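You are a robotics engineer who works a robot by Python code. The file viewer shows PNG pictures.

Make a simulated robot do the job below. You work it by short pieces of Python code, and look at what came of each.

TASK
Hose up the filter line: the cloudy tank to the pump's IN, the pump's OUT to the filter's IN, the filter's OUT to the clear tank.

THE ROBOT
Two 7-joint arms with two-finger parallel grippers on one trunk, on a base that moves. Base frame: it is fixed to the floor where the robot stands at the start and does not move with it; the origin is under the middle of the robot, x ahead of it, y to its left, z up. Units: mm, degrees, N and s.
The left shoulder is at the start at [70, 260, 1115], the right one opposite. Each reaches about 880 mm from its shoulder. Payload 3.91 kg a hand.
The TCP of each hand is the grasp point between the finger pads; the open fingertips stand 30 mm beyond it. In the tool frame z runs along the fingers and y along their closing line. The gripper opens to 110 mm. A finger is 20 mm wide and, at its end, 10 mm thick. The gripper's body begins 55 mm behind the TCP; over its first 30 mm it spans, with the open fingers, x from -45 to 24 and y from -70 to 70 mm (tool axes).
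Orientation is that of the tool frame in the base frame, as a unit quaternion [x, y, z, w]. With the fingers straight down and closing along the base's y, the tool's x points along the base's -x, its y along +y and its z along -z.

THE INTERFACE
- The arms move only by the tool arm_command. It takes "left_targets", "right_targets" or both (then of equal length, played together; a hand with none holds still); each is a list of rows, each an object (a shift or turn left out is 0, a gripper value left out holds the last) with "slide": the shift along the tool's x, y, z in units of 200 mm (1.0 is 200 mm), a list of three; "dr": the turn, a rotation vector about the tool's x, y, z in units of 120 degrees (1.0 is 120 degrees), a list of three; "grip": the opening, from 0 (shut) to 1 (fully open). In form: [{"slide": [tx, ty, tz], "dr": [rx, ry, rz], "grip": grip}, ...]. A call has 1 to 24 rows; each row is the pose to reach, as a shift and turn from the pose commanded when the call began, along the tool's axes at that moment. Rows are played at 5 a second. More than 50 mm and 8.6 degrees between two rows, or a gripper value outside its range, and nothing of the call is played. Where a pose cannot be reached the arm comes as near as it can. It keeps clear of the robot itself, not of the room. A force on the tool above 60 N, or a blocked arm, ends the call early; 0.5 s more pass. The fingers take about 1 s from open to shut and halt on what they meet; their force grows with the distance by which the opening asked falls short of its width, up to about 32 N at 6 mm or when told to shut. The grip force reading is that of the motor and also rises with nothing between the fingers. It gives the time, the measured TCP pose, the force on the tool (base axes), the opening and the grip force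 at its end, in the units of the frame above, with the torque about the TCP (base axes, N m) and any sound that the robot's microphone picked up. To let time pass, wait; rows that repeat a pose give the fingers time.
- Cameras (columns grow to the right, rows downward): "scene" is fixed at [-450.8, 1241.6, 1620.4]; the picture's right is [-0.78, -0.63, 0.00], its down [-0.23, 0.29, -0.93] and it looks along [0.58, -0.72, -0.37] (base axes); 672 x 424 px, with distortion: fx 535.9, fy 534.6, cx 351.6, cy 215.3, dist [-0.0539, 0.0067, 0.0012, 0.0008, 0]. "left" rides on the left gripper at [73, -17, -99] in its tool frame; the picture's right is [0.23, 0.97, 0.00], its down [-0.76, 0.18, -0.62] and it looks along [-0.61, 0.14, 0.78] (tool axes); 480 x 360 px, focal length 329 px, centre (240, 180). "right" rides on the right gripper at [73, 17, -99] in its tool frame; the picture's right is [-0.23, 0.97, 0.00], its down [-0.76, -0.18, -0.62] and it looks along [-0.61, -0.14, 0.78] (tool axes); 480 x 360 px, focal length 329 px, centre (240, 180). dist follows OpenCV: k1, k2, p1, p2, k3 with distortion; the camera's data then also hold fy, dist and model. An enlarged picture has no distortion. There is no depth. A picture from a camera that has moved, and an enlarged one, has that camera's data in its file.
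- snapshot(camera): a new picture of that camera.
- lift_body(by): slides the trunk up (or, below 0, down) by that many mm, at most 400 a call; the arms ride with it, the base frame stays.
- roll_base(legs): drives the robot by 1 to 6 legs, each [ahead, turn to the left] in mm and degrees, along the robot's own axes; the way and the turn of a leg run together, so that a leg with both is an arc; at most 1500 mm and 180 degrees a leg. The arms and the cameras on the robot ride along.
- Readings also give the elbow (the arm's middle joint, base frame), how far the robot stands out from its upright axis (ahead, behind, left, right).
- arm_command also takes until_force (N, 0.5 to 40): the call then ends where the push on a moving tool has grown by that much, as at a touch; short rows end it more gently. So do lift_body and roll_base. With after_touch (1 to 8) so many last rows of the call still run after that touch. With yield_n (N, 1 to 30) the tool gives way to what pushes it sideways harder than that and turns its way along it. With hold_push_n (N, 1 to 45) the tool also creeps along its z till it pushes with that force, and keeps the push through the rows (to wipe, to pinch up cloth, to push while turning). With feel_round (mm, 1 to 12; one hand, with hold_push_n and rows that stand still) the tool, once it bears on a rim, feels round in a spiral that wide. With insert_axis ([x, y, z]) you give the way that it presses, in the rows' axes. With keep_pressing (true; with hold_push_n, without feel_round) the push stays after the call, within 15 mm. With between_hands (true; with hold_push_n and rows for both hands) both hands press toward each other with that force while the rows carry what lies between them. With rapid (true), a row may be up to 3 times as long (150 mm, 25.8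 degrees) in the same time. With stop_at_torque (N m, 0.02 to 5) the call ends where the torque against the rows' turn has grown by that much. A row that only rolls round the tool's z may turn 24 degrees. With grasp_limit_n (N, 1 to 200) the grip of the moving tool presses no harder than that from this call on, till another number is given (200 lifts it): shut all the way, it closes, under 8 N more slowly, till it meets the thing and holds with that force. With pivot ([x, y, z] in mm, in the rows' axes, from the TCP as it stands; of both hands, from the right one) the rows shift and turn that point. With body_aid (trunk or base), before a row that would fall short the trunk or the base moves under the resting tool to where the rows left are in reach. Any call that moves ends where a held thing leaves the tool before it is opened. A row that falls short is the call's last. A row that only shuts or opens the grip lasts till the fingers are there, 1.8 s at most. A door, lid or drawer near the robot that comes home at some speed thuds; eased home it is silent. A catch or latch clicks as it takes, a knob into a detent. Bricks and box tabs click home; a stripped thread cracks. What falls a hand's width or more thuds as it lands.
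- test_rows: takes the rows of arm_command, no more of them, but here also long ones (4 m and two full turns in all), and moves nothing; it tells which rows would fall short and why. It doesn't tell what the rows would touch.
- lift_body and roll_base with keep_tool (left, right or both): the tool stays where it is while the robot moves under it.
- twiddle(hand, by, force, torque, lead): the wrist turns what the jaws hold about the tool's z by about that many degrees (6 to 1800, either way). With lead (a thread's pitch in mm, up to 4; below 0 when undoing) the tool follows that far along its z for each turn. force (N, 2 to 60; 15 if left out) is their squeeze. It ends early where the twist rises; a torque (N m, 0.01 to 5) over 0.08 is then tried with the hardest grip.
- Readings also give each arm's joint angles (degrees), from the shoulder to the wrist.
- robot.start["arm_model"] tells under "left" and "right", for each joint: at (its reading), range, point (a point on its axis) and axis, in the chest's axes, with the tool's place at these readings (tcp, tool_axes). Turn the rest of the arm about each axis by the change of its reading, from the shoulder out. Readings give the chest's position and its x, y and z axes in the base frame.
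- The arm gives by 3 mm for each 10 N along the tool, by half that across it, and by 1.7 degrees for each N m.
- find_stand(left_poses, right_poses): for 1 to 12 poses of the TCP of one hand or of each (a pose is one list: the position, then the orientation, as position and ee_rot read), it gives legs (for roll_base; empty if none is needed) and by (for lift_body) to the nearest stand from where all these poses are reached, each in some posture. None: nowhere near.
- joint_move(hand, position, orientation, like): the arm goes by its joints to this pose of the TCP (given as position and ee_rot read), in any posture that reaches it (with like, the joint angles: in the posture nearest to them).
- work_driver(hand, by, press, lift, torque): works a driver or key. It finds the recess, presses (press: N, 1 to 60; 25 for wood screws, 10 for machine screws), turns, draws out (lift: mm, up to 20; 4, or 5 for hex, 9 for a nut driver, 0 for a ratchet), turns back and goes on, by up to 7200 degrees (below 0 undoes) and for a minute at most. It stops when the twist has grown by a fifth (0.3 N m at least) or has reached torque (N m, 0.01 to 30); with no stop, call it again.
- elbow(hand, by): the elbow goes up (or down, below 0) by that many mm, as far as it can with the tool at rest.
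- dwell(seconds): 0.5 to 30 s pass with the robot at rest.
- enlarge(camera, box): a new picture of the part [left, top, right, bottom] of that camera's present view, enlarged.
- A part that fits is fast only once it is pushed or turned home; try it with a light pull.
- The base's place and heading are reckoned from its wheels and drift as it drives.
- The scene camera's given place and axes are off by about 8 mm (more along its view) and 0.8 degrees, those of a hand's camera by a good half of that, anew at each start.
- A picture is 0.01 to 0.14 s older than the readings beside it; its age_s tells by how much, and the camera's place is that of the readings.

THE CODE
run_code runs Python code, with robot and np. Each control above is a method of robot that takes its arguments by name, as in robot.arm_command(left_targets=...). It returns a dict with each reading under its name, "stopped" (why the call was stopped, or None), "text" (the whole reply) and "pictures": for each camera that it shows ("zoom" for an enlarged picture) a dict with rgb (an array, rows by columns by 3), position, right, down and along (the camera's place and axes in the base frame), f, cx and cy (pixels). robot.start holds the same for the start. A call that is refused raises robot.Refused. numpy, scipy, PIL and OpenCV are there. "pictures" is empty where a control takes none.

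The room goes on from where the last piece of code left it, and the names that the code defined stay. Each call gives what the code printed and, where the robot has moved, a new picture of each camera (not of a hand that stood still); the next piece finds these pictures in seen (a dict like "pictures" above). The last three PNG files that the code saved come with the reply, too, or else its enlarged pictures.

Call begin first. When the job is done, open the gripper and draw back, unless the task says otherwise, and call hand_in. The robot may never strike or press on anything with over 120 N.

Request:
begin()

```text
The code runs in /workdir/runs/start0.
t: 0.0
left_position: [423.7, 470.0, 1194.4]
left_ee_rot: [0.0, 1.0, 0.0, 0.0]
left_ft_force: [0.0, -0.4, 0.0]
left_wrist_torque: [0.02, -0.01, 0.02]
left_grip_width: 110.0
left_gripper_force: 0.0
left_joint angles: [-12.8, 146.7, 17.8, 92.4, -82.0, 54.3, 112.7]
left_elbow: [169.2, 458.7, 1421.5]
right_position: [313.3, 45.8, 1290.2]
right_ee_rot: [0.0, 1.0, -0.001, 0.0]
right_ft_force: [0.9, -0.6, 0.0]
right_wrist_torque: [-0.01, 0.0, -0.02]
right_grip_width: 109.7
right_gripper_force: 0.1
right_joint angles: [169.3, -7.4, -111.3, 83.5, -59.9, 81.5, -171.0]
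right_elbow: [149.1, -182.8, 1479.1]
trunk travel left (down, up): [-625.0, 315.0]
robot x, y, heading: [-1.7, 3.7, 0.1]
stands out: [474.0, 284.0, 540.0, 324.0]
chest position: [-0.1, -0.3, 1115.1]
chest axes: [[1.0, 0.0, -0.0001], [0.0, 1.0, -0.0002], [0.0001, 0.0002, 1.0]]
at 0 s; pictures: scene, right, left
```

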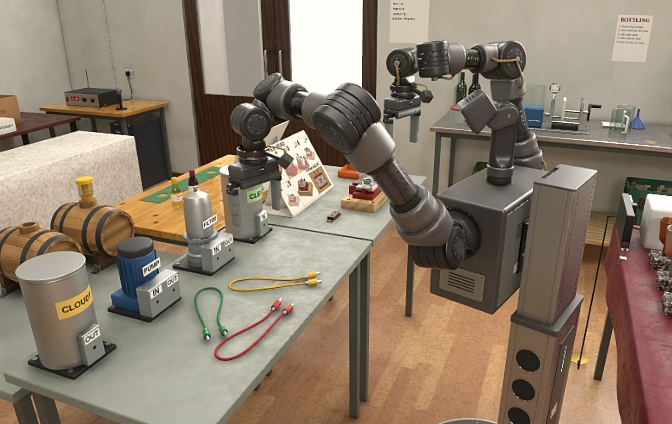

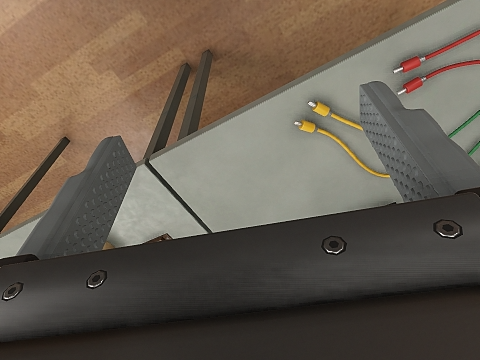

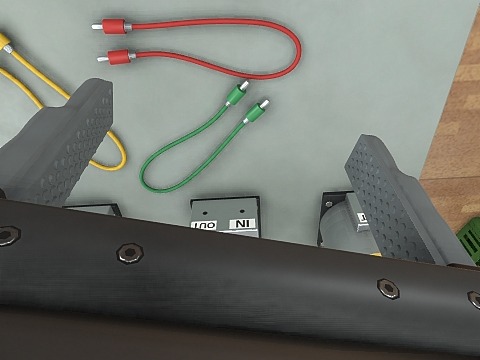

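```python
import numpy as np, cv2
from PIL import Image
print(robot.start.keys())
for k,v in robot.start['pictures'].items():
    print(k,{a:b for a,b in v.items() if a!='rgb'})
print(robot.start['arm_model'])
r=robot.enlarge(camera='scene',box=[0,220,200,400])
Image.fromarray(r['pictures']['zoom']['rgb']).save('a.png')
r=robot.enlarge(camera='scene',box=[150,160,350,300])
Image.fromarray(r['pictures']['zoom']['rgb']).save('b.png')
r=robot.enlarge(camera='scene',box=[170,250,340,375])
Image.fromarray(r['pictures']['zoom']['rgb']).save('c.png')
print(r['text'])
```

```text
dict_keys(['stopped', 'text', 't', 'left_position', 'left_ee_rot', 'left_ft_force', 'left_wrist_torque', 'left_grip_width', 'left_gripper_force', 'left_joint angles', 'left_elbow', 'right_position', 'right_ee_rot', 'right_ft_force', 'right_wrist_torque', 'right_grip_width', 'right_gripper_force', 'right_joint angles', 'right_elbow', 'trunk travel left (down, up)', 'robot x, y, heading', 'stands out', 'chest position', 'chest axes', 'pictures', 'arm_model'])
scene {'position': array([-450.8, 1241.6, 1620.4]), 'right': array([-0.7774, -0.6291,  0.    ]), 'down': array([-0.2321,  0.2868, -0.9294]), 'along': array([ 0.5847, -0.7225, -0.369 ]), 'f': 535.9, 'cx': 351.6, 'cy': 215.3, 'fy': 534.6, 'dist': array([-0.0539,  0.0067,  0.0012,  0.0008,  0.    ]), 'model': 'radial', 'age_s': 0.108}
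right {'position': array([ 240.1,   63.3, 1388.3]), 'right': array([ 2.271e-01,  9.739e-01, -1.000e-04]), 'down': array([ 0.7614, -0.1775,  0.6236]), 'along': array([ 0.6073, -0.1416, -0.7818]), 'f': 328.6, 'cx': 240.0, 'cy': 180.0, 'age_s': 0.12}
left {'position': array([ 351.8,  454.8, 1290.7]), 'right': array([-0.2263,  0.9741,  0.002 ]), 'down': array([0.762 , 0.1758, 0.6232]), 'along': array([ 0.6067,  0.1426, -0.782 ]), 'f': 328.6, 'cx': 240.0, 'cy': 180.0, 'age_s': 0.12}
{'left': {'at': [-12.84, 146.68, 17.83, 92.38, -81.99, 54.29, 112.74], 'range': [[-66.0, 170.0], [-23.0, 147.0], [-147.0, 147.0], [2.0, 144.0], [-84.0, 84.0], [-115.0, 115.0], [-172.0, 172.0]], 'point': [[69.9, 187.5, 0.1], [69.9, 259.9, 0.1], [90.9, 322.3, 92.6], [170.0, 459.8, 307.0], [399.1, 411.8, 313.3], [423.5, 469.9, 268.1], [423.5, 469.9, 213.1]], 'axis': [[0.0, -1.0, -0.0002], [0.975, 0.0, -0.2221], [-0.1856, -0.5492, -0.8148], [0.1825, 0.7956, -0.5777], [-0.2255, -0.5381, -0.8122], [-0.9222, 0.3866, -0.0001], [-0.0002, -0.0002, 1.0]], 'slides': [False, False, False, False, False, False, False], 'tcp': [423.5, 470.0, 78.1], 'tool_axes': [[-1.0, 0.0001, -0.0002], [0.0001, 1.0, 0.0002], [0.0002, 0.0002, -1.0]]}, 'right': {'at': [169.26, -7.39, -111.32, 83.46, -59.94, 81.52, -171.03], 'range': [[-66.0, 170.0], [-23.0, 147.0], [-147.0, 147.0], [2.0, 144.0], [-84.0, 84.0], [-115.0, 115.0], [-172.0, 172.0]], 'point': [[69.9, -188.0, 0.0], [69.9, -260.4, 0.0], [90.9, -245.8, 110.6], [150.2, -183.1, 363.0], [236.8, 34.0, 376.7], [312.5, 46.0, 365.3], [312.5, 46.0, 310.3]], 'axis': [[0.0, -1.0, -0.0002], [0.9825, 0.0, -0.1863], [0.1847, 0.1284, 0.9744], [-0.924, 0.3605, 0.1277], [0.1454, 0.0223, 0.9891], [-0.1566, 0.9877, 0.0007], [0.0003, 0.0008, -1.0]], 'slides': [False, False, False, False, False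, False, False], 'tcp': [312.6, 46.1, 175.3], 'tool_axes': [[-1.0, -0.0007, -0.0003], [-0.0007, 1.0, 0.0008], [0.0003, 0.0008, -1.0]]}}
3.33 times; it has an f, cx and cy of its own
at 0 s; pictures: a.png, b.png, c.png
```

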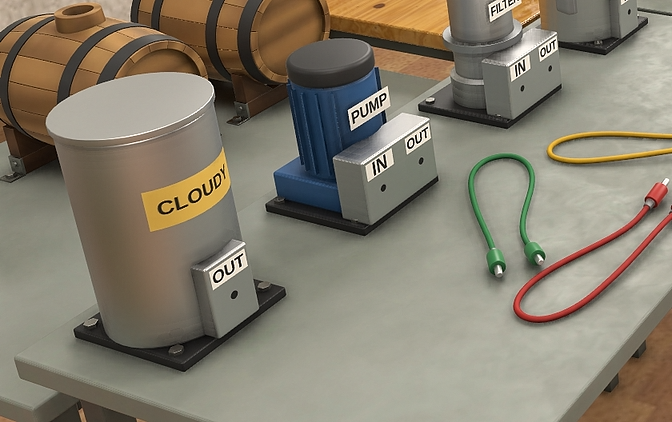

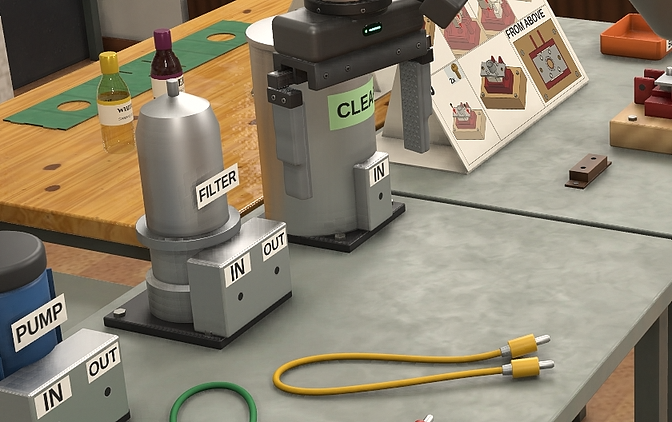

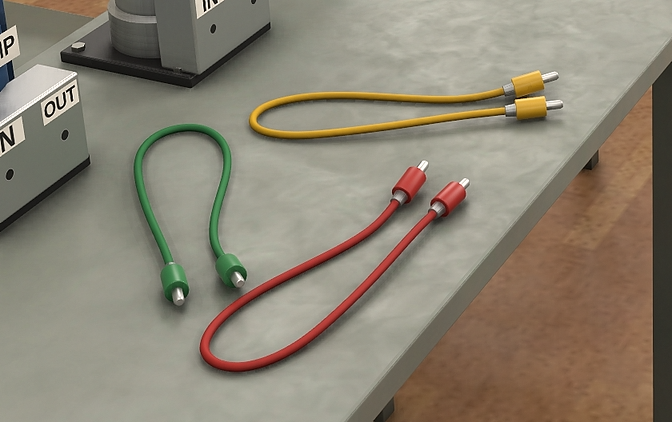

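```python
from scipy.spatial.transform import Rotation as Rot
def ray(c,u,v):
    fy=c.get('fy',c['f'])
    if 'dist' in c and c['dist'] is not None:
        K=np.array([[c['f'],0,c['cx']],[0,fy,c['cy']],[0,0,1]])
        p=cv2.undistortPoints(np.array([[[u,v]]],float),K,np.array(c['dist']))[0,0]
    else: p=[(u-c['cx'])/c['f'],(v-c['cy'])/fy]
    d=np.array(c['right'])*p[0]+np.array(c['down'])*p[1]+np.array(c['along'])
    return np.array(c['position'],float),d/np.linalg.norm(d)
def tri(*obs):
    A=np.zeros((3,3));b=np.zeros(3);rs=[]
    for c,u,v in obs:
        o,d=ray(c,u,v);M=np.eye(3)-np.outer(d,d);A+=M;b+=M@o;rs.append((o,M))
    p=np.linalg.solve(A,b)
    return p,[round(float(np.linalg.norm(M@(p-o))),1) for o,M in rs]
def onz(c,u,v,z):
    o,d=ray(c,u,v);return o+d*(z-o[2])/d[2]
def onplane(c,u,v,p0,n):
    o,d=ray(c,u,v);return o+d*((np.array(p0)-o)@n)/(d@n)
def proj(c,p):
    q=np.array(p,float)-c['position'];x=q@c['right']/(q@c['along']);y=q@c['down']/(q@c['along'])
    if 'dist' in c and c['dist'] is not None:
        k1,k2,p1,p2,k3=c['dist'];r2=x*x+y*y;s=1+k1*r2+k2*r2*r2
        x,y=x*s+2*p1*x*y+p2*(r2+2*x*x),y*s+p1*(r2+2*y*y)+2*p2*x*y
    return np.array([c['cx']+c['f']*x,c['cy']+c.get('fy',c['f'])*y])
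np.set_printoptions(precision=1,suppress=True,linewidth=150)
P0=robot.start['pictures'];S=P0['scene'];L=P0['left'];R=P0['right']
def z2s(box,u,v,W=672):
    s=(box[2]-box[0])/W
    return box[0]+u*s,box[1]+v*s
def zoom(cam,box,name=None):
    r=robot.enlarge(camera=cam,box=[int(b) for b in box]);z=r['pictures']['zoom']
    if name: Image.fromarray(z['rgb']).save(name)
    return z
Zc=zoom('scene',[170,250,340,375]);Za=zoom('scene',[0,220,200,400]);Zb=zoom('scene',[150,160,350,300])
print({a:b for a,b in Zc.items() if a!='rgb'})
print('g1',tri((Zc,232,271),(L,236,96)))
print('g2',tri((Zc,175,281),(L,254,114)))
print('r1',tri((Zc,451,198),(L,114,26),(R,411,64)))
print('r2',tri((Zc,411,183),(L,119,57),(R,414,86)))
print('y1',tri((Zc,527,83),(R,307,126)))
print('y2',tri((Zc,531,108),(R,322,109)))
print('pump in',tri((Za,384,187),(L,242,211)))
print('pump out',tri((Za,421,161),(L,205,212)))
```

```text
{'position': array([-450.8, 1241.6, 1620.4]), 'right': array([-0.8, -0.6,  0. ]), 'down': array([-0.2,  0.3, -0.9]), 'along': array([ 0.6, -0.7, -0.4]), 'f': 1783.4, 'cx': 660.9, 'cy': -115.9, 'age_s': 0.108}
g1 (array([577.1, 505.7, 798.3]), [9.6, 9.6])
g2 (array([603. , 542.2, 796.1]), [9.9, 9.9])
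r1 (array([512.1, 317.6, 801.5]), [13.5, 8.9, 4.9])
r2 (array([554. , 325.1, 803.5]), [13.2, 9.6, 3.8])
y1 (array([605.9, 125.9, 798. ]), [12.0, 12.0])
y2 (array([572.9, 158.1, 797. ]), [10.1, 10.1])
pump in (array([794.4, 564.9, 831.1]), [9.7, 9.7])
pump out (array([817.8, 495.7, 828.1]), [11.0, 11.0])
at 0 s; pictures: 005_zoom.png, 006_zoom.png, 007_zoom.png
```

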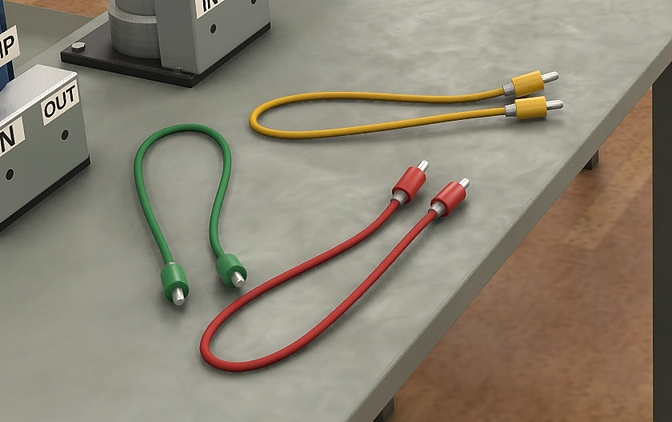

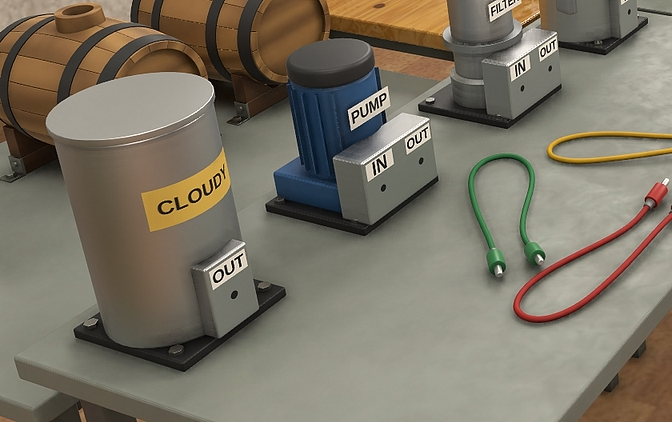

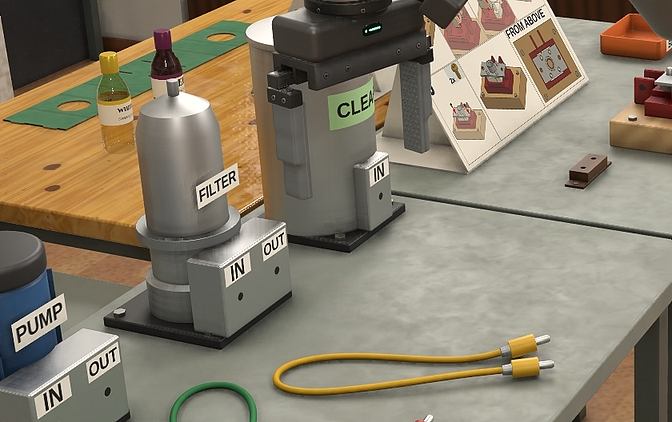

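```python
import time
ST={'r':robot.start}
def upd(r):
    ST['r']=r;return r
def pose(h,r=None):
    r=r or ST['r'];return np.array(r[h+'_position'],float),Rot.from_quat(r[h+'_ee_rot']).as_matrix()
AM=robot.start['arm_model']
def fk(h,q,allp=False):
    m=AM[h];Rm=np.eye(3);t=np.zeros(3);pts=[];axs=[]
    for i in range(7):
        a=np.array(m['axis'][i]);a=a/np.linalg.norm(a);p=np.array(m['point'][i])
        pts.append(Rm@p+t);axs.append(Rm@a)
        Ri=Rot.from_rotvec(a*np.radians(q[i]-m['at'][i])).as_matrix()
        t=t+Rm@(p-Ri@p);Rm=Rm@Ri
    P=Rm@np.array(m['tcp'])+t;T=Rm@np.array(m['tool_axes']).T
    return (P,T,np.array(pts),np.array(axs)) if allp else (P,T)
def ori(yaw,tilt):
    # yaw: heading of tool -x (plug direction); tilt: fingers lean forward
    R0=np.diag([-1.,1,-1])
    return Rot.from_euler('z',yaw,degrees=True).as_matrix()@Rot.from_euler('y',-tilt,degrees=True).as_matrix()@R0
print(ori(0,20))
for n,(Z,u,v) in dict(cl=(Za,234,295),pi=(Za,384,187),po=(Za,421,161),fi=(Zb,240,297),fo=(Zb,277,270),ci=(Zb,380,196)).items():
    print(n,onz(Z,u,v,838))
for n,(u,v) in dict(c1=(3,374),c2=(373,241),c3=(215,423)).items(): print(n,onz(S,u,v,795))
print(onz(R,150,155,785),onz(R,455,0,785),onz(L,478,10,785),onz(L,420,178,785))
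for n,pts in dict(g=[(175,281),(165,245),(145,205),(138,165),(155,135),(190,127),(222,145),(226,180),(215,220),(217,250),(232,271)],
   r=[(411,183),(380,222),(330,253),(270,283),(220,318),(203,350),(225,367),(270,361),(320,325),(380,265),(425,222),(451,198)],
   y=[(527,83),(470,96),(400,96),(330,95),(280,100),(253,120),(280,133),(350,131),(420,121),(480,112),(531,108)]).items():
    p=np.array([onz(Zc,u,v,800) for u,v in pts]);print(n,np.linalg.norm(np.diff(p,axis=0),axis=1).sum());print(p[:,:2].round().tolist())
```

```text
[[-0.9  0.   0.3]
 [ 0.   1.   0. ]
 [-0.3  0.  -0.9]]
cl [726.4 794.7 838. ]
pi [799.9 568.9 838. ]
po [820.4 502.7 838. ]
fi [889.  289.2 838. ]
fo [912.4 218.9 838. ]
ci [984.6  -4.2 838. ]
c1 [858.5 970.7 795. ]
c2 [ 631.6 -222.6  795. ]
c3 [329.9 738.1 795. ]
[ 594.5 -224.   785. ] [422.  381.7 785. ] [374.1 802.  785. ] [659.9 889.9 785. ]
g 543.1866632899391
[[610.0, 547.0], [659.0, 521.0], [724.0, 494.0], [785.0, 457.0], [817.0, 415.0], [805.0, 385.0], [755.0, 387.0], [703.0, 424.0], [658.0, 471.0], [620.0, 498.0], [586.0, 510.0]]
r 593.5477958540391
[[573.0, 325.0], [547.0, 385.0], [545.0, 443.0], [549.0, 501.0], [542.0, 556.0], [520.0, 590.0], [490.0, 592.0], [470.0, 567.0], [475.0, 514.0], [500.0, 429.0], [518.0, 361.0], [528.0, 320.0]]
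y 556.7387435334387
[[620.0, 125.0], [645.0, 179.0], [697.0, 221.0], [751.0, 262.0], [780.0, 299.0], [770.0, 340.0], [731.0, 340.0], [684.0, 297.0], [647.0, 243.0], [615.0, 195.0], [583.0, 159.0]]
at 0 s; pictures: none, as the robot has not moved
```

```python
from scipy.optimize import least_squares
def ik(h,P,T,q0,w=0.02):
    rg=np.array(AM[h]['range']);lo=rg[:,0]+1;hi=rg[:,1]-1
    q0=np.clip(q0,lo+.01,hi-.01)
    q=q0.copy()
    for it in range(60):
        p,t,pts,ax=fk(h,q,True)
        e=np.r_[P-p,200*Rot.from_matrix(T@t.T).as_rotvec()]
        if np.linalg.norm(e)<0.2:break
        J=np.vstack([np.cross(ax,p-pts).T,200*ax.T])
        act=np.ones(7,bool)
        for _ in range(4):
            Ja=J*act
            dq=np.degrees(Ja.T@np.linalg.solve(Ja@Ja.T+100*np.eye(6),e))
            bad=((q>=hi-1e-6)&(dq>0))|((q<=lo+1e-6)&(dq<0))
            if not bad.any():break
            act&=~bad
        m=np.abs(dq).max()
        if m>20:dq*=20/m
        q=np.clip(q+dq,lo,hi)
    return q,np.linalg.norm(e)
def margin(h,q):
    rg=np.array(AM[h]['range']);return np.minimum(q-rg[:,0],rg[:,1]-q).min()
rng=np.random.default_rng(0)
def iks(h,P,T,n=30):
    rg=np.array(AM[h]['range']);out=[]
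    for i in range(n):
        q,e=ik(h,np.array(P,float),T,rng.uniform(rg[:,0],rg[:,1]))
        if e<1: out.append(q)
    out.sort(key=lambda q:-margin(h,q));return out
for nm,h,P,yaw in [('cl','left',[700,548,860-1115],0),('pi','left',[700,310,860-1115],0),('g','left',[510,316,815-1115],129),('gR','right',[510,316,815-1115],129),
   ('red','right',[420,150,815-1115],-87),('redL','left',[420,150,815-1115],-87),('yel','right',[420,-40,815-1115],-140),('fi','right',[700,17,860-1115],0),('ci','right',[700,-292,860-1115],0)]:
    o=iks(h,P,ori(yaw,20));print(nm,len(o))
    for q in o[:5]: print('   ',q,round(margin(h,q)),fk(h,q,True)[2][3])
```

```text
cl 8
    [ 64.4  29.3  18.5  35.5 -62.7 -82.9  28.8] 21 [ 376.   453.5 -113.8]
    [  99.    18.6  128.9   39.3   58.1   19.  -157.1] 15 [419.6 403.4  36. ]
    [  85.4   17.4   63.2   17.9   73.8  -38.1 -113.9] 10 [422.7 399.6 -14.4]
    [ 85.4  36.  -62.3  16.9 -74.  -17.2  63.7] 10 [392.5 459.9 -11.4]
    [ 104.2   38.3 -142.4   48.9  -39.6   28.9  116.7] 5 [375.3 479.5  52.1]
pi 8
    [  98.2   30.3 -109.5   70.1  -62.6   -1.3  131.3] 21 [409.4 425.7  38.3]
    [ 104.8   27.6 -125.7   73.   -52.     5.9  138.9] 21 [410.  412.9  71.4]
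    [  96.3   30.7 -105.3   69.3  -65.1   -3.3  129.4] 19 [409.3 427.5  29.7]
    [ 92.5  31.3 -96.4  67.7 -69.9  -7.9 125.8] 14 [409.1 430.2  11.6]
    [ 91.9  31.4 -95.   67.4 -70.7  -8.7 125.2] 13 [409.1 430.4   8.7]
g 14
    [ 105.6   23.  -132.    92.4  -73.8   18.   -78.1] 10 [419.8 386.1  76.5]
    [ 103.7   24.2 -128.    91.7  -77.5   16.2  -79.3] 6 [419.4 392.9  66. ]
    [ 110.    19.  -142.2   94.2  -63.7   22.3  -74.7] 5 [420.3 365.3 101.7]
    [112.5 -22.  146.   98.1  28.7  31.1 -38. ] 1 [409.9 134.1 113.1]
    [112.5 -22.  146.   98.1  28.7  31.1 -38. ] 1 [409.9 134.1 113.1]
gR 0
red 0
redL 7
    [ 76.8  38.4 -82.  125.3 -75.5  -7.9  86.7] 8 [378.3 470.8 -67.8]
    [ 76.   38.3 -80.8 125.3 -76.5  -8.   86.7] 8 [377.7 470.4 -71.5]
    [ 72.6  37.7 -75.7 125.2 -80.5  -8.5  86.4] 3 [375.4 467.7 -87.4]
    [ 114.8   23.9 -144.3  126.4  -21.9   -4.6   90.9] 3 [401.2 396.6 125.5]
    [ 71.   37.4 -73.2 125.1 -82.5  -8.7  86.3] 1 [374.2 466.1 -95. ]
yel 3
    [ 100.6   -5.7 -116.2   93.3  -73.7   25.9  -34.7] 10 [ 439.9 -195.2   55.3]
    [  95.6   -4.  -108.6   91.4  -83.    21.3  -37.5] 1 [ 444.6 -204.6   26.7]
    [  95.6   -4.  -108.5   91.4  -83.    21.3  -37.4] 1 [ 444.6 -204.7   26.7]
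fi 8
    [  92.   -15.7 -100.6   29.7  -72.2   -3.8  136.4] 7 [ 426.  -128.7    7. ]
    [ 89.8 -15.8 -90.1  25.9 -74.6 -13.1 129.9] 7 [ 425.7 -127.6   -1. ]
    [ 91.2 -15.8 -96.8  28.1 -73.3  -7.1 133.9] 7 [ 425.7 -127.8    3.8]
    [ 61.1 -17.  -14.3  49.  -45.9 -94.1  67.7] 6 [ 399.5 -142.5 -147.3]
    [ 59.6 -17.2 -14.9  51.6 -39.  -95.2  61.3] 6 [ 394.7 -140.6 -156. ]
ci 9
    [ 92.4  29.5 -96.   68.  -70.6  -8.7 127.7] 13 [ 414.2 -420.2   10.9]
    [  47.1    1.8    2.7   79.3    1.2 -106.4   -4.4] 9 [ 367.9 -273.6 -235. ]
    [  47.2    2.9   -1.3   79.    11.3 -106.5  -11. ] 9 [ 368.3 -279.  -234.1]
    [  47.3    0.4    7.6   79.   -11.1 -106.5    3.7] 9 [ 369.  -267.1 -233.9]
    [  47.8    4.3   -6.1   78.2   23.3 -106.8  -19. ] 8 [ 370.4 -285.3 -230.9]
at 0 s; pictures: none, as the robot has not moved
```

```python
def best(h,P,T,n=14):
    o=iks(h,P,T,n);return (round(margin(h,o[0])),o[0]) if o else (None,None)
t0=time.time()
for fw in (150,230):
  for hz in (1115,1200,1280):
    s=''
    for nm,h,P,yaw in [('cl','left',[900,548,860],0),('pi','left',[900,310,860],0),('g','left',[710,316,815],129),
       ('redL','left',[620,150,815],-87),('yel','right',[620,-40,815],-140),('fi','right',[900,17,860],0),('fiL','left',[900,17,860],0),('ci','right',[900,-292,860],0)]:
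        m,q=best(h,np.array(P)-[fw,0,hz],ori(yaw,20),10);s+=f'{nm}:{m} '
    print(fw,hz,s,time.time()-t0)
```

```text
150 1115 cl:14 pi:19 g:11 redL:7 yel:12 fi:4 fiL:5 ci:18  1.3988900184631348
150 1200 cl:None pi:28 g:None redL:35 yel:10 fi:None fiL:8 ci:30  2.931734561920166
150 1280 cl:None pi:33 g:3 redL:31 yel:3 fi:None fiL:None ci:19  4.064934492111206
230 1115 cl:14 pi:20 g:6 redL:12 yel:16 fi:None fiL:15 ci:23  5.906903505325317
230 1200 cl:31 pi:15 g:1 redL:4 yel:None fi:13 fiL:14 ci:14  7.806068420410156
230 1280 cl:21 pi:22 g:2 redL:12 yel:1 fi:13 fiL:1 ci:28  9.286152124404907
at 0 s; pictures: none, as the robot has not moved
```

```python
def ikm(h,P,T,q0):
    rg=np.array(AM[h]['range']);mid=rg.mean(1);hw=(rg[:,1]-rg[:,0])/2
    q,e=ik(h,P,T,np.array(q0,float))
    if e>1:return q,-1
    for it in range(25):
        p,t,pts,ax=fk(h,q,True);J=np.vstack([np.cross(ax,p-pts).T,200*ax.T])
        n=np.linalg.svd(J)[2][-1]
        cost=lambda q:np.sum(1/(np.minimum(q-rg[:,0],rg[:,1]-q).clip(.3))**2)
        c0=cost(q);ok=False
        for s in (3,-3):
            q2,e2=ik(h,P,T,q+s*n)
            if e2<1 and cost(q2)<c0*0.999: q=q2;ok=True;break
        if not ok:break
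    return q,margin(h,q)
t0=time.time()
for hz in (1200,1280,1360):
  for fw in (100,180,260,340):
    s=''
    for nm,h,P,yaw in [('cl','left',[900,548,860],0),('pi','left',[900,310,860],0),('g','left',[735,316,815],129),
       ('redL','left',[620,150,815],-87),('yel','right',[620,-40,815],-140),('fi','right',[900,17,860],0),('fiL','left',[900,17,860],0),('ci','right',[900,-292,860],0)]:
        q,m=ikm(h,np.array(P,float)-[fw,0,hz],ori(yaw,18),[45,10,0,70,0,-90,yaw]);s+=f'{nm}:{m:.0f}({q[6]:.0f}) '
    print(hz,fw,s,round(time.time()-t0))
```

```text
1200 100 cl:-1(-25) pi:8(-5) g:1(131) redL:-1(-96) yel:-1(-171) fi:-1(25) fiL:-1(22) ci:12(-2)  0
1200 180 cl:32(-26) pi:22(-4) g:-1(140) redL:-1(-87) yel:-1(-171) fi:7(62) fiL:12(68) ci:22(-0)  0
1200 260 cl:18(-24) pi:11(-9) g:-1(138) redL:-1(-90) yel:-1(-171) fi:8(29) fiL:11(18) ci:11(-7)  0
1200 340 cl:8(-36) pi:3(-8) g:-1(136) redL:-1(-92) yel:-1(-171) fi:7(32) fiL:6(32) ci:3(-4)  1
1280 100 cl:-1(-26) pi:-1(-5) g:20(102) redL:8(-106) yel:-1(-171) fi:-1(26) fiL:-1(23) ci:-1(-3)  1
1280 180 cl:-1(-30) pi:33(32) g:2(133) redL:4(-98) yel:-1(-171) fi:-1(29) fiL:9(49) ci:31(33)  1
1280 260 cl:33(-9) pi:23(-5) g:-1(142) redL:3(-97) yel:-1(-171) fi:13(77) fiL:15(74) ci:23(-3)  1
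1280 340 cl:20(-41) pi:16(-17) g:-1(131) redL:5(-100) yel:-1(-171) fi:14(33) fiL:17(27) ci:16(-14)  1
1360 100 cl:-1(-27) pi:-1(-5) g:-1(134) redL:12(-47) yel:8(-152) fi:-1(27) fiL:-1(24) ci:-1(-3)  1
1360 180 cl:-1(-32) pi:30(11) g:19(100) redL:11(-134) yel:6(-160) fi:-1(30) fiL:-1(28) ci:29(17)  1
1360 260 cl:37(-23) pi:35(39) g:9(133) redL:15(-129) yel:1(-169) fi:12(74) fiL:17(76) ci:34(40)  1
1360 340 cl:37(-9) pi:27(26) g:5(138) redL:17(-130) yel:-1(-171) fi:18(84) fiL:20(76) ci:26(28)  2
at 0 s; pictures: none, as the robot has not moved
```

```python
r=upd(robot.lift_body(by=245));print(r['text'])
r=upd(robot.roll_base(legs=[[60,0],[0,17],[160,0]]));print(r['text'])
```

```text
t: 3.5
left_position: [423.8, 471.4, 1435.9]
left_ee_rot: [0.0, 1.0, 0.0, 0.0]
left_ft_force: [-0.5, 0.2, 0.3]
left_wrist_torque: [0.02, -0.01, 0.0]
left_grip_width: 110.0
left_gripper_force: 0.1
left_joint angles: [-12.8, 146.6, 17.6, 92.6, -81.6, 54.3, 113.0]
left_elbow: [169.6, 459.6, 1666.6]
right_position: [313.5, 46.6, 1534.9]
right_ee_rot: [0.0, 1.0, -0.001, 0.0]
right_ft_force: [0.9, -0.1, 0.5]
right_wrist_torque: [-0.03, -0.01, 0.01]
right_grip_width: 109.7
right_gripper_force: 0.1
right_joint angles: [169.2, -7.3, -111.3, 83.6, -59.6, 81.4, -170.6]
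right_elbow: [149.6, -182.7, 1721.5]
trunk travel left (down, up): [-870.0, 70.0]
robot x, y, heading: [-1.7, 3.7, 0.1]
stands out: [474.0, 284.0, 541.0, 323.0]
chest position: [-0.0, 0.5, 1359.8]
chest axes: [[1.0, 0.0, -0.0002], [0.0, 1.0, -0.0004], [0.0002, 0.0004, 1.0]]
t: 7.1
left_position: [481.3, 623.9, 1437.1]
left_ee_rot: [-0.149, 0.989, 0.0, -0.002]
left_ft_force: [0.6, -0.1, 0.6]
left_wrist_torque: [0.01, -0.01, 0.05]
left_grip_width: 110.0
left_gripper_force: 0.0
left_joint angles: [-12.8, 146.8, 17.6, 92.5, -81.7, 54.4, 112.9]
left_elbow: [241.3, 534.8, 1669.4]
right_position: [500.9, 185.5, 1534.6]
right_ee_rot: [-0.151, 0.989, 0.0, 0.0]
right_ft_force: [-0.7, -0.3, -0.2]
right_wrist_torque: [-0.03, 0.04, 0.01]
right_grip_width: 109.7
right_gripper_force: 0.0
right_joint angles: [169.4, -7.4, -111.5, 83.4, -59.4, 81.7, -170.7]
right_elbow: [413.5, -82.1, 1723.1]
trunk travel left (down, up): [-870.0, 70.0]
robot x, y, heading: [209.1, 47.5, 17.1]
stands out: [475.0, 284.0, 540.0, 324.0]
chest position: [215.1, 49.2, 1360.8]
chest axes: [[0.9553, 0.2956, -0.0008], [-0.2956, 0.9553, -0.0002], [0.0007, 0.0004, 1.0]]
at 7 s; pictures: scene, right, left
```

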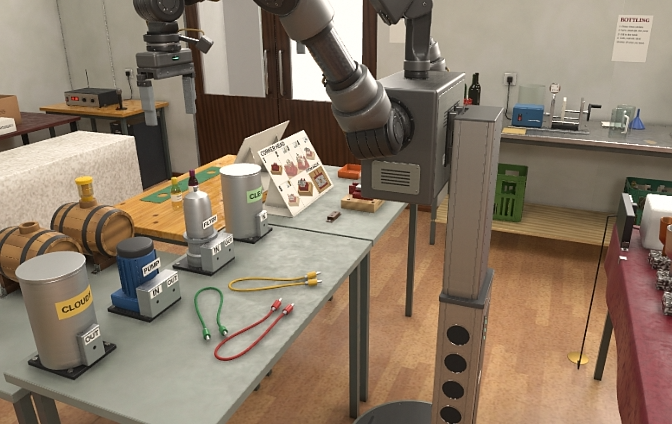

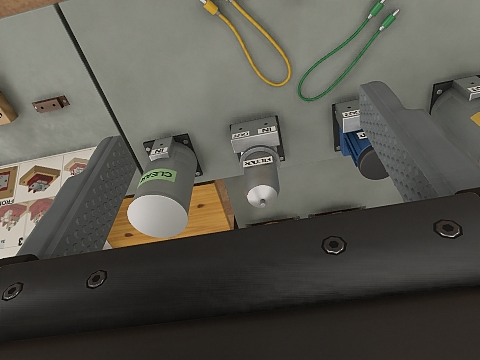

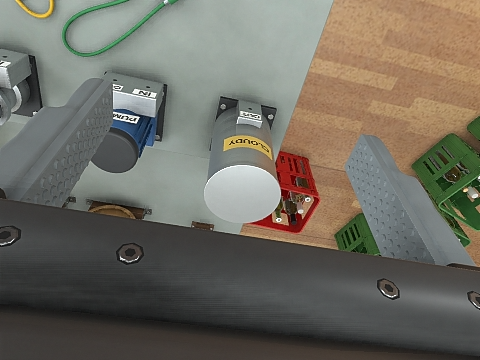

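```python
YW=17.0
def chest():
    r=ST['r'];return np.array(r['chest position'],float),np.array(r['chest axes']).T
def W(d,l,z,yw=None):
    a=np.radians(YW if yw is None else yw);return np.array([d*np.cos(a)-l*np.sin(a),d*np.sin(a)+l*np.cos(a),z])
def toW(p):
    a=np.radians(YW);return np.array([p[0]*np.cos(a)+p[1]*np.sin(a),-p[0]*np.sin(a)+p[1]*np.cos(a),p[2]])
def plan(h,P,T,q0=None):
    c,C=chest()
    if q0 is None: q0=ST['r'][h+'_joint angles']
    return ikm(h,C.T@(np.array(P)-c),C.T@T,q0)
def jm(h,P,T,like=None):
    kw=dict(hand=h,position=[float(x) for x in P],orientation=[float(x) for x in Rot.from_matrix(T).as_quat()])
    if like is not None: kw['like']=[float(x) for x in like]
    return upd(robot.joint_move(**kw))
def show(h,r=None):
    r=r or ST['r'];p,T=pose(h,r)
    yaw=np.degrees(np.arctan2(-T[0,1],T[1,1]));tilt=np.degrees(np.arcsin(-T[2,0]))
    print(h,'W',toW(p),'yaw %.1f tilt %.1f'%(yaw-YW,tilt),'F',toW(r[h+'_ft_force']),'g',r[h+'_grip_width'],r[h+'_gripper_force'],'q',r[h+'_joint angles'],'stop',r['stopped'],'t',r['t'],'cz',r['chest position'][2])
for h,P in (('right',W(700,-330,1150)),('left',W(700,360,1150))):
    T=ori(YW,10);q,m=plan(h,P,T,[45,15,0,70,0,-90,0]);print(q,m)
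    try:
        jm(h,P,T,q);show(h)
    except robot.Refused as e: print('ref',e)
```

```text
[  63.8   52.9  -97.7  143.    83.  -114.    10. ] -1
right W [ 699.7 -329.6 1149.4] yaw -0.1 tilt 10.0 F [-0.   0.2 -0.8] g 109.7 0.0 q [116.2, 46.5, -117.8, 122.8, -70.8, 0.9, 164.0] stop None t 13.7 cz 1361.3
[  19.7   -4.7   25.3  129.   -12.3 -114.   -16.3] -1
left W [ 700.9  360.6 1150. ] yaw 0.1 tilt 10.2 F [ 0.4 -0.7  1. ] g 110.0 0.1 q [118.0, 54.5, -120.2, 118.9, -71.8, 1.6, 151.8] stop None t 18.7 cz 1361.4
at 19 s; pictures: scene, right, left
```

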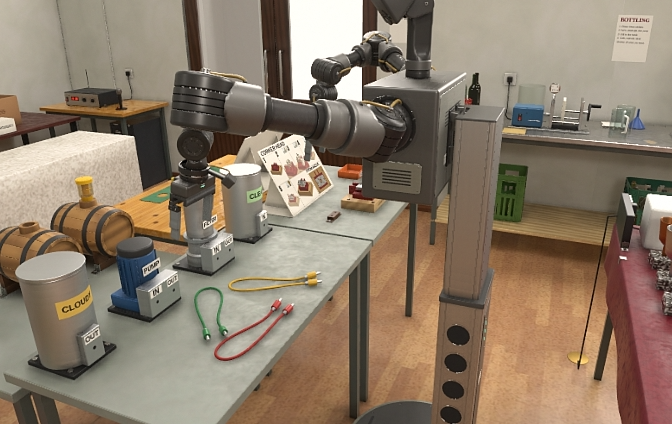

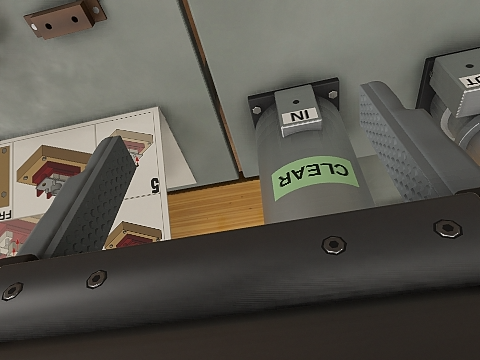

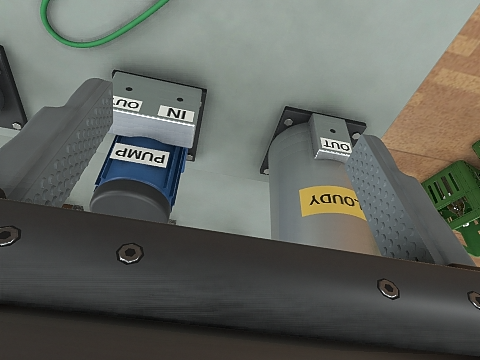

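```python
def jpath(h,q1):
    c,C=chest();q0=np.array(ST['r'][h+'_joint angles'])
    for s in np.linspace(0,1,7):
        p,t,pts,ax=fk(h,q0+(q1-q0)*s,True);print('  ',toW(c+C@(p+30*t[:,2])),toW(c+C@pts[3]),toW(c+C@pts[5]))
PL={}
for h,P in (('right',W(740,-330,1150)),('left',W(740,360,1150))):
    T=ori(YW,45);q,m=plan(h,P,T,[45,15,0,70,0,-90,0]);print(q,m);jpath(h,q);PL[h]=(P,T,q)
```

```text
[  25.2   30.1  -26.1  134.8   52.2 -110.2  -14.3] 4.823713072511012
   [ 705.3 -330.2 1120.5] [ 549.1 -531.3 1472.8] [ 667.3 -330.2 1337.2]
   [ 756.8 -160.9 1138.1] [ 581.2 -515.5 1411.5] [ 662.2 -255.5 1312.7]
   [ 783.8  -55.1 1222.4] [ 596.2 -500.6 1341.1] [ 647.2 -203.  1310.9]
   [ 815.3  -60.1 1308.4] [ 591.7 -487.  1266.3] [ 634.8 -185.  1323.4]
   [ 843.5 -153.6 1321.9] [ 566.7 -474.8 1192.7] [ 630.1 -205.6 1332.7]
   [ 831.5 -264.6 1244.5] [ 521.6 -464.  1125.6] [ 625.6 -258.8 1321.7]
   [ 761.2 -330.  1128.8] [ 458.  -454.4 1070.7] [ 605.5 -330.  1284.3]
[  27.2   -6.9   27.8  131.1    6.5 -112.4  -34.7] 2.5898452455435717
   [ 705.7  360.8 1120.6] [ 507.7  536.5 1461.2] [ 667.3  359.6 1337.2]
   [ 797.1  156.7 1186.5] [ 573.1  486.2 1423.8] [ 679.6  234.1 1355.5]
   [ 807.1   -4.  1320.7] [ 617.6  431.9 1358.7] [ 658.4  143.  1389. ]
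   [ 809.  -13. 1466.] [ 633.1  376.6 1275.8] [ 636.1  119.  1433.2]
   [ 845.4  121.  1500. ] [ 615.8  322.1 1186.6] [ 635.8  167.8 1452.3]
   [ 856.6  283.3 1359.2] [ 565.4  267.9 1103.2] [ 642.2  263.6 1404.4]
   [ 761.2  360.  1128.8] [ 485.3  212.8 1038.4] [ 605.6  359.9 1284.4]
at 19 s; pictures: none, as the robot has not moved
```

```python
for h,P in (('right',W(760,-300,1060)),('left',W(760,360,1060))):
    T=ori(YW,40);q,m=plan(h,P,T,[45,15,0,70,0,-90,0]);print(q,m);jpath(h,q)
    try:
        jm(h,P,T,q);show(h)
    except robot.Refused as e: print('ref',e)
```

```text
[ 14.2   9.6 -10.3 123.9  29.7 -97.8 -15.8] 17.198453779162634
   [ 705.3 -330.2 1120.5] [ 549.1 -531.3 1472.8] [ 667.3 -330.2 1337.2]
   [ 751.8 -144.5 1129.7] [ 596.1 -497.2 1405.8] [ 668.2 -236.8 1311.1]
   [ 767.8   -7.8 1203.6] [ 618.7 -462.7 1321.1] [ 654.4 -166.2 1305.8]
   [ 801.3   17.6 1291.2] [ 611.5 -428.9 1228.2] [ 645.7 -136.1 1315.5]
   [ 853.5  -66.6 1304.6] [ 572.8 -396.1 1137.8] [ 652.1 -154.3 1316.5]
   [ 864.7 -197.5 1202.6] [ 504.4 -364.7 1060.6] [ 660.4 -215.1 1282.3]
   [ 779.1 -300.  1036.9] [ 411.4 -334.2 1006.2] [ 637.7 -300.  1205.4]
ref it found no way there; nothing moved
[  17.7    2.3   11.1  119.8   38.  -100.5  -47.2] 14.508137669154877
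   [ 705.7  360.8 1120.6] [ 507.7  536.5 1461.2] [ 667.3  359.6 1337.2]
   [ 797.7  159.9 1165.2] [ 568.4  494.1 1413.1] [ 688.2  245.2 1335.9]
   [ 826.4    8.9 1278.9] [ 606.7  448.6 1338.5] [ 682.4  158.2 1352.2]
   [ 854.9    2.9 1397.2] [ 613.8  402.2 1248.2] [ 676.3  130.2 1380.2]
   [ 900.7  129.  1402.7] [ 586.   356.2 1154.8] [ 685.6  171.1 1384.3]
   [ 895.3  280.9 1251.8] [ 523.7  310.7 1071.5] [ 689.2  261.5 1326.2]
   [ 779.2  359.9 1036.9] [ 432.1  265.  1010.8] [ 637.8  359.9 1205.5]
ref it found no way there; nothing moved
at 19 s; pictures: scene
```

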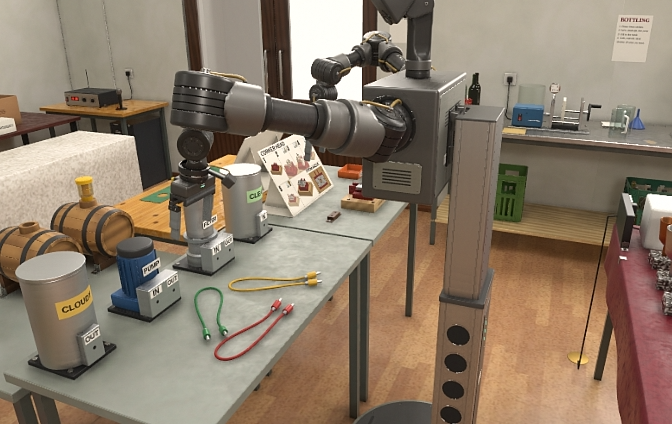

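```python
def mkrows(p0,T0,way,step=30,ang=6,grip=None):
    rows=[];pa,Ta=p0,T0
    for P,T in way:
        rv=Rot.from_matrix(Ta.T@T).as_rotvec()
        n=int(max(1,np.ceil(np.linalg.norm(P-pa)/step),np.ceil(np.degrees(np.linalg.norm(rv))/ang)))
        for i in range(1,n+1):
            rows.append((pa+(P-pa)*i/n,Ta@Rot.from_rotvec(rv*i/n).as_matrix()))
        pa,Ta=P,T
    return rows
def enc(p0,T0,rows,grip=None):
    out=[]
    for p,T in rows:
        d=dict(slide=[float(x) for x in T0.T@(p-p0)/200],dr=[float(x) for x in np.degrees(Rot.from_matrix(T0.T@T).as_rotvec())/120])
        if grip is not None:d['grip']=float(grip)
        out.append(d)
    return out
def go(h,*way,step=30,ang=6,grip=None,**kw):
    p0,T0=pose(h);way=[(np.array(P,float),T0 if T is None else T) for P,T in way]
    rows=mkrows(p0,T0,way,step,ang)
    while rows:
        ch,rows=rows[:24],rows[24:]
        p0,T0=pose(h)
        r=upd(robot.arm_command(**{h+'_targets':enc(p0,T0,ch,grip)},**kw))
        if r['stopped']: print('STOP',r['stopped']);break
        e=np.linalg.norm(pose(h)[0]-ch[-1][0])
        if e>6: print('short',e,r['text'][-400:]);break
    return r
def test(h,*way,step=60,ang=15):
    p0,T0=pose(h);rows=mkrows(p0,T0,[(np.array(P,float),T) for P,T in way],step,ang)
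    return robot.test_rows(**{h+'_targets':enc(p0,T0,rows[:24])})['text']
def grip(h,mm,n=1,**kw):
    return upd(robot.arm_command(**{h+'_targets':[dict(grip=mm/110)]*n},**kw))
print(test('left',(W(760,360,1060),ori(YW,55))))
go('left',(W(760,360,1060),ori(YW,55)));show('left')
r=upd(robot.elbow(hand='left',by=-300));print(r['text']);show('left')
```

```text
every row is in reach
left W [ 758.9  358.9 1060.7] yaw 0.0 tilt 54.7 F [-0.5  0.4  0.4] g 110.0 0.1 q [83.4, 67.0, -120.5, 122.9, -0.3, -52.8, 101.5] stop None t 20.9 cz 1363.6
t: 24.0
left_position: [620.5, 565.0, 1060.6]
left_ee_rot: [-0.129, 0.879, 0.067, 0.455]
left_ft_force: [1.1, -0.2, 0.4]
left_wrist_torque: [0.05, -0.02, -0.01]
left_grip_width: 110.0
left_gripper_force: 0.1
left_joint angles: [9.0, 34.3, 5.9, 122.1, -60.6, -57.5, 78.0]
left_elbow: [216.1, 546.4, 1058.3]
left hand out of reach, approached as far as the arm can: row 1
right_position: [766.9, -111.7, 1149.0]
right_ee_rot: [-0.148, 0.985, 0.013, 0.086]
right_ft_force: [0.5, 0.1, -0.5]
right_wrist_torque: [0.01, -0.01, -0.01]
right_grip_width: 109.7
right_gripper_force: 0.0
right_joint angles: [116.5, 46.4, -118.0, 122.7, -70.7, 1.1, 163.9]
right_elbow: [682.5, -350.2, 1471.0]
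trunk travel left (down, up): [-870.0, 70.0]
robot x, y, heading: [208.9, 47.5, 17.1]
stands out: [572.0, 284.0, 551.0, 593.0]
chest position: [213.8, 47.3, 1360.4]
chest axes: [[0.9552, 0.2959, -0.0003], [-0.2959, 0.9552, 0.0005], [0.0004, -0.0003, 1.0]]
left W [ 758.6  358.9 1060.6] yaw -0.3 tilt 54.7 F [ 1.  -0.5  0.4] g 110.0 0.1 q [9.0, 34.3, 5.9, 122.1, -60.6, -57.5, 78.0] stop None t 24.0 cz 1360.4
at 24 s; pictures: scene, left
```

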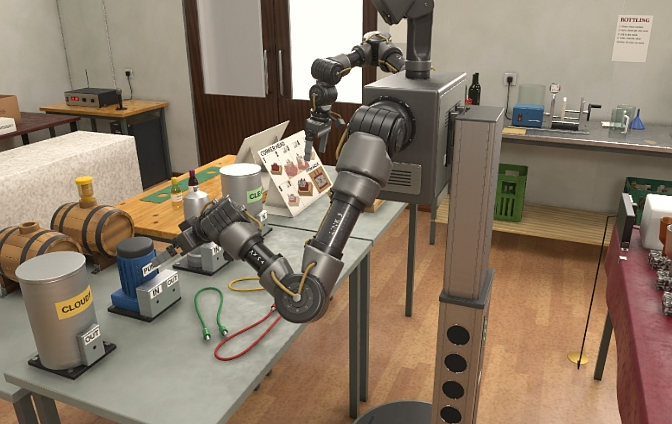

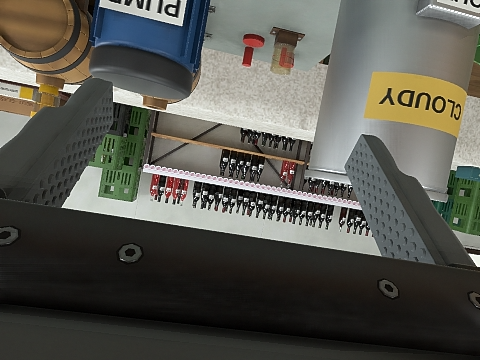

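```python
r=upd(robot.elbow(hand='left',by=-55));show('left');print(toW(r['left_elbow']))
go('right',(W(760,-300,1060),ori(YW,55)));show('right')
r=upd(robot.elbow(hand='right',by=-300));show('right');print(toW(r['right_elbow']))
dz=1005-r['right_elbow'][2]
r=upd(robot.elbow(hand='right',by=float(dz)));show('right');print(toW(r['right_elbow']))
go('left',(W(840,500,920),ori(YW,20)));show('left');print(toW(ST['r']['left_elbow']))
```

```text
left W [ 758.8  358.5 1060.5] yaw -0.3 tilt 54.9 F [ 0.4 -0.3  0.5] g 110.0 0.1 q [13.4, 15.9, 25.4, 121.1, -82.4, -61.4, 71.0] stop None t 25.1 cz 1360.0
[ 398.   360.1 1016.1]
right W [ 757.6 -300.5 1061.3] yaw -0.2 tilt 54.8 F [-0.  -0.4  0.5] g 109.7 0.1 q [83.7, 52.9, -116.8, 127.1, -18.9, -68.5, 123.6] stop None t 27.2 cz 1360.4
right W [ 760.1 -298.7 1060.8] yaw 0.1 tilt 55.0 F [ 0.4 -0.3  0.2] g 109.7 0.2 q [12.3, 18.7, 2.6, 126.3, -64.9, -73.0, 74.9] stop None t 30.1 cz 1361.3
[ 394.5 -398.9 1020.2]
right W [ 760.3 -298.6 1061.2] yaw 0.0 tilt 54.9 F [-0.1 -0.9  0.3] g 109.7 0.1 q [11.8, 9.5, 11.9, 126.1, -69.6, -74.0, 66.7] stop None t 30.9 cz 1361.6
[ 395.3 -347.3 1002.3]
left W [841.1 498.6 920. ] yaw -0.2 tilt 20.2 F [ 0.1  0.2 -0.4] g 110.0 0.1 q [40.3, 37.0, -9.5, 51.8, -66.8, -47.4, 55.8] stop None t 32.9 cz 1357.9
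[ 507.7  466.5 1146.9]
at 33 s; pictures: scene, right, left
```

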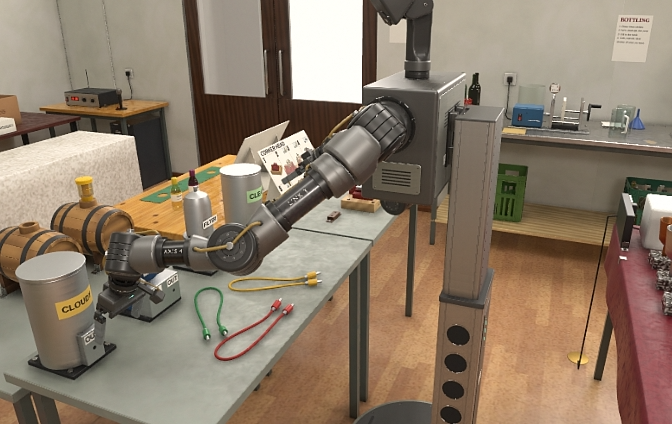

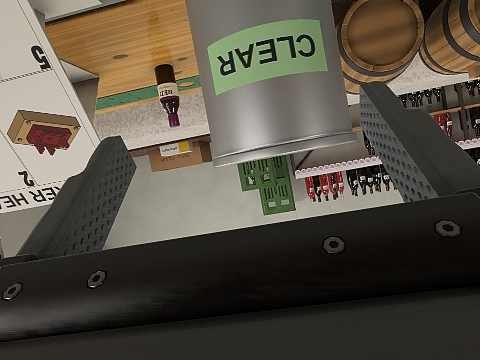

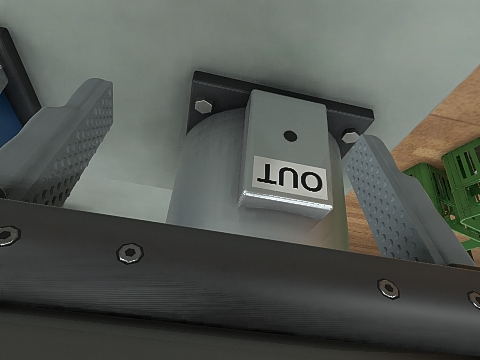

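```python
VW=[]
def snap(h,name=None):
    r=upd(robot.snapshot(camera=h));c=r['pictures'][h];p,T=pose(h,r)
    v=dict(h=h,c=c,p=p,T=T,base=r['robot x, y, heading']);VW.append(v)
    if name:Image.fromarray(c['rgb']).save(name)
    return v
def camtool(v):
    c=v['c'];return v['T'].T@(c['position']-v['p']),v['T'].T@np.array([c['right'],c['down'],c['along']]).T
def sheet(ims,name,cols=2,s=1):
    ims=[cv2.resize(i,None,fx=s,fy=s,interpolation=cv2.INTER_CUBIC) if s!=1 else i for i in ims]
    while len(ims)%cols: ims.append(np.zeros_like(ims[0]))
    Image.fromarray(np.vstack([np.hstack(ims[i:i+cols]) for i in range(0,len(ims),cols)])).save(name)
vs=[snap('left')]
for P,y,t in [((840,560,900),0,20),((850,560,940),-25,5),((850,520,900),30,15),((800,520,900),0,10),((850,540,880),0,25)]:
    go('left',(W(*P),ori(YW+y,t)));show('left');vs.append(snap('left'))
for v in vs:
    a,b=camtool(v);print(a,np.round(b*1000).ravel())
sheet([v['c']['rgb'] for v in vs],'a.png',3)
```

```text
Traceback (most recent call last):
  File "code13", line 14, in <module>
    vs=[snap('left')]
        ~~~~^^^^^^^^
  File "code13", line 4, in snap
    r=upd(robot.snapshot(camera=h));c=r['pictures'][h];p,T=pose(h,r)
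                                                           ~~~~^^^^^
  File "code3", line 8, in pose
    r=r or ST['r'];return np.array(r[h+'_position'],float),Rot.from_quat(r[h+'_ee_rot']).as_matrix()
                                   ~^^^^^^^^^^^^^^^
KeyError: 'left_position'
at 33 s; pictures: none, as the robot has not moved
```

```python
print(ST['r'].keys(),ST['r']['text'])
def rd(s=0.5): return upd(robot.dwell(seconds=s))
rd()
def snap(h,name=None):
    c=robot.snapshot(camera=h)['pictures'][h];p,T=pose(h)
    v=dict(h=h,c=c,p=p,T=T,base=ST['r']['robot x, y, heading']);VW.append(v)
    if name:Image.fromarray(c['rgb']).save(name)
    return v
vs=[snap('left')]
for P,y,t in [((840,560,900),0,20),((840,560,940),-25,5),((840,520,900),30,15),((800,520,900),0,10),((850,540,880),0,25)]:
    go('left',(W(*P),ori(YW+y,t)));show('left');vs.append(snap('left'))
for v in vs:
    a,b=camtool(v);print(a,np.round(b*1000).ravel())
sheet([v['c']['rgb'] for v in vs],'a.png',3)
```

```text
dict_keys(['stopped', 'text', 'taken', 'pictures']) taken
left W [839.  563.  899.3] yaw -0.2 tilt 19.9 F [-0.4 -0.1  0. ] g 110.0 0.1 q [45.7, 39.1, -12.6, 33.9, -57.6, -39.7, 39.4] stop None t 34.6 cz 1357.9
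left W [839.7 557.1 940.2] yaw -25.1 tilt 4.9 F [-0.4  0.5  0.4] g 110.0 0.0 q [64.6, 33.7, -3.2, 5.3, -48.2, -61.8, -9.5] stop None t 36.0 cz 1360.0
left W [839.7 521.  898.8] yaw 30.4 tilt 15.1 F [0.7 0.3 0.2] g 110.0 0.1 q [39.4, 29.5, 3.6, 47.3, -51.5, -68.0, 62.2] stop None t 38.4 cz 1359.6
left W [800.8 520.1 900.6] yaw -0.0 tilt 10.0 F [-0.2 -0.4  0.7] g 110.0 0.1 q [40.3, 33.5, 5.1, 43.8, -72.0, -63.0, 46.4] stop None t 40.1 cz 1359.6
left W [850.3 539.6 879.9] yaw -0.2 tilt 25.0 F [ 0.7  0.7 -0.5] g 110.0 0.1 q [38.1, 33.9, 0.8, 40.7, -49.6, -44.9, 29.6] stop None t 41.2 cz 1359.6
[ 73.2 -15.7 -98.2] [ 228. -761. -607.  974.  176.  145.   -3. -624.  781.]
[ 72.3 -16.7 -97.1] [ 227. -762. -606.  974.  177.  142.   -1. -622.  783.]
[ 72.2 -16.1 -98.3] [ 227. -762. -606.  974.  177.  141.    0. -623.  783.]
[ 70.9 -17.1 -99. ] [ 229. -761. -607.  973.  179.  144.   -1. -624.  781.]
[ 72.1 -15.6 -99.2] [ 224. -762. -607.  975.  176.  139.    1. -623.  782.]
[ 70.5 -16.1 -97.9] [ 229. -763. -604.  973.  178.  144.   -2. -621.  784.]
at 41 s; pictures: scene, left, a.png
```

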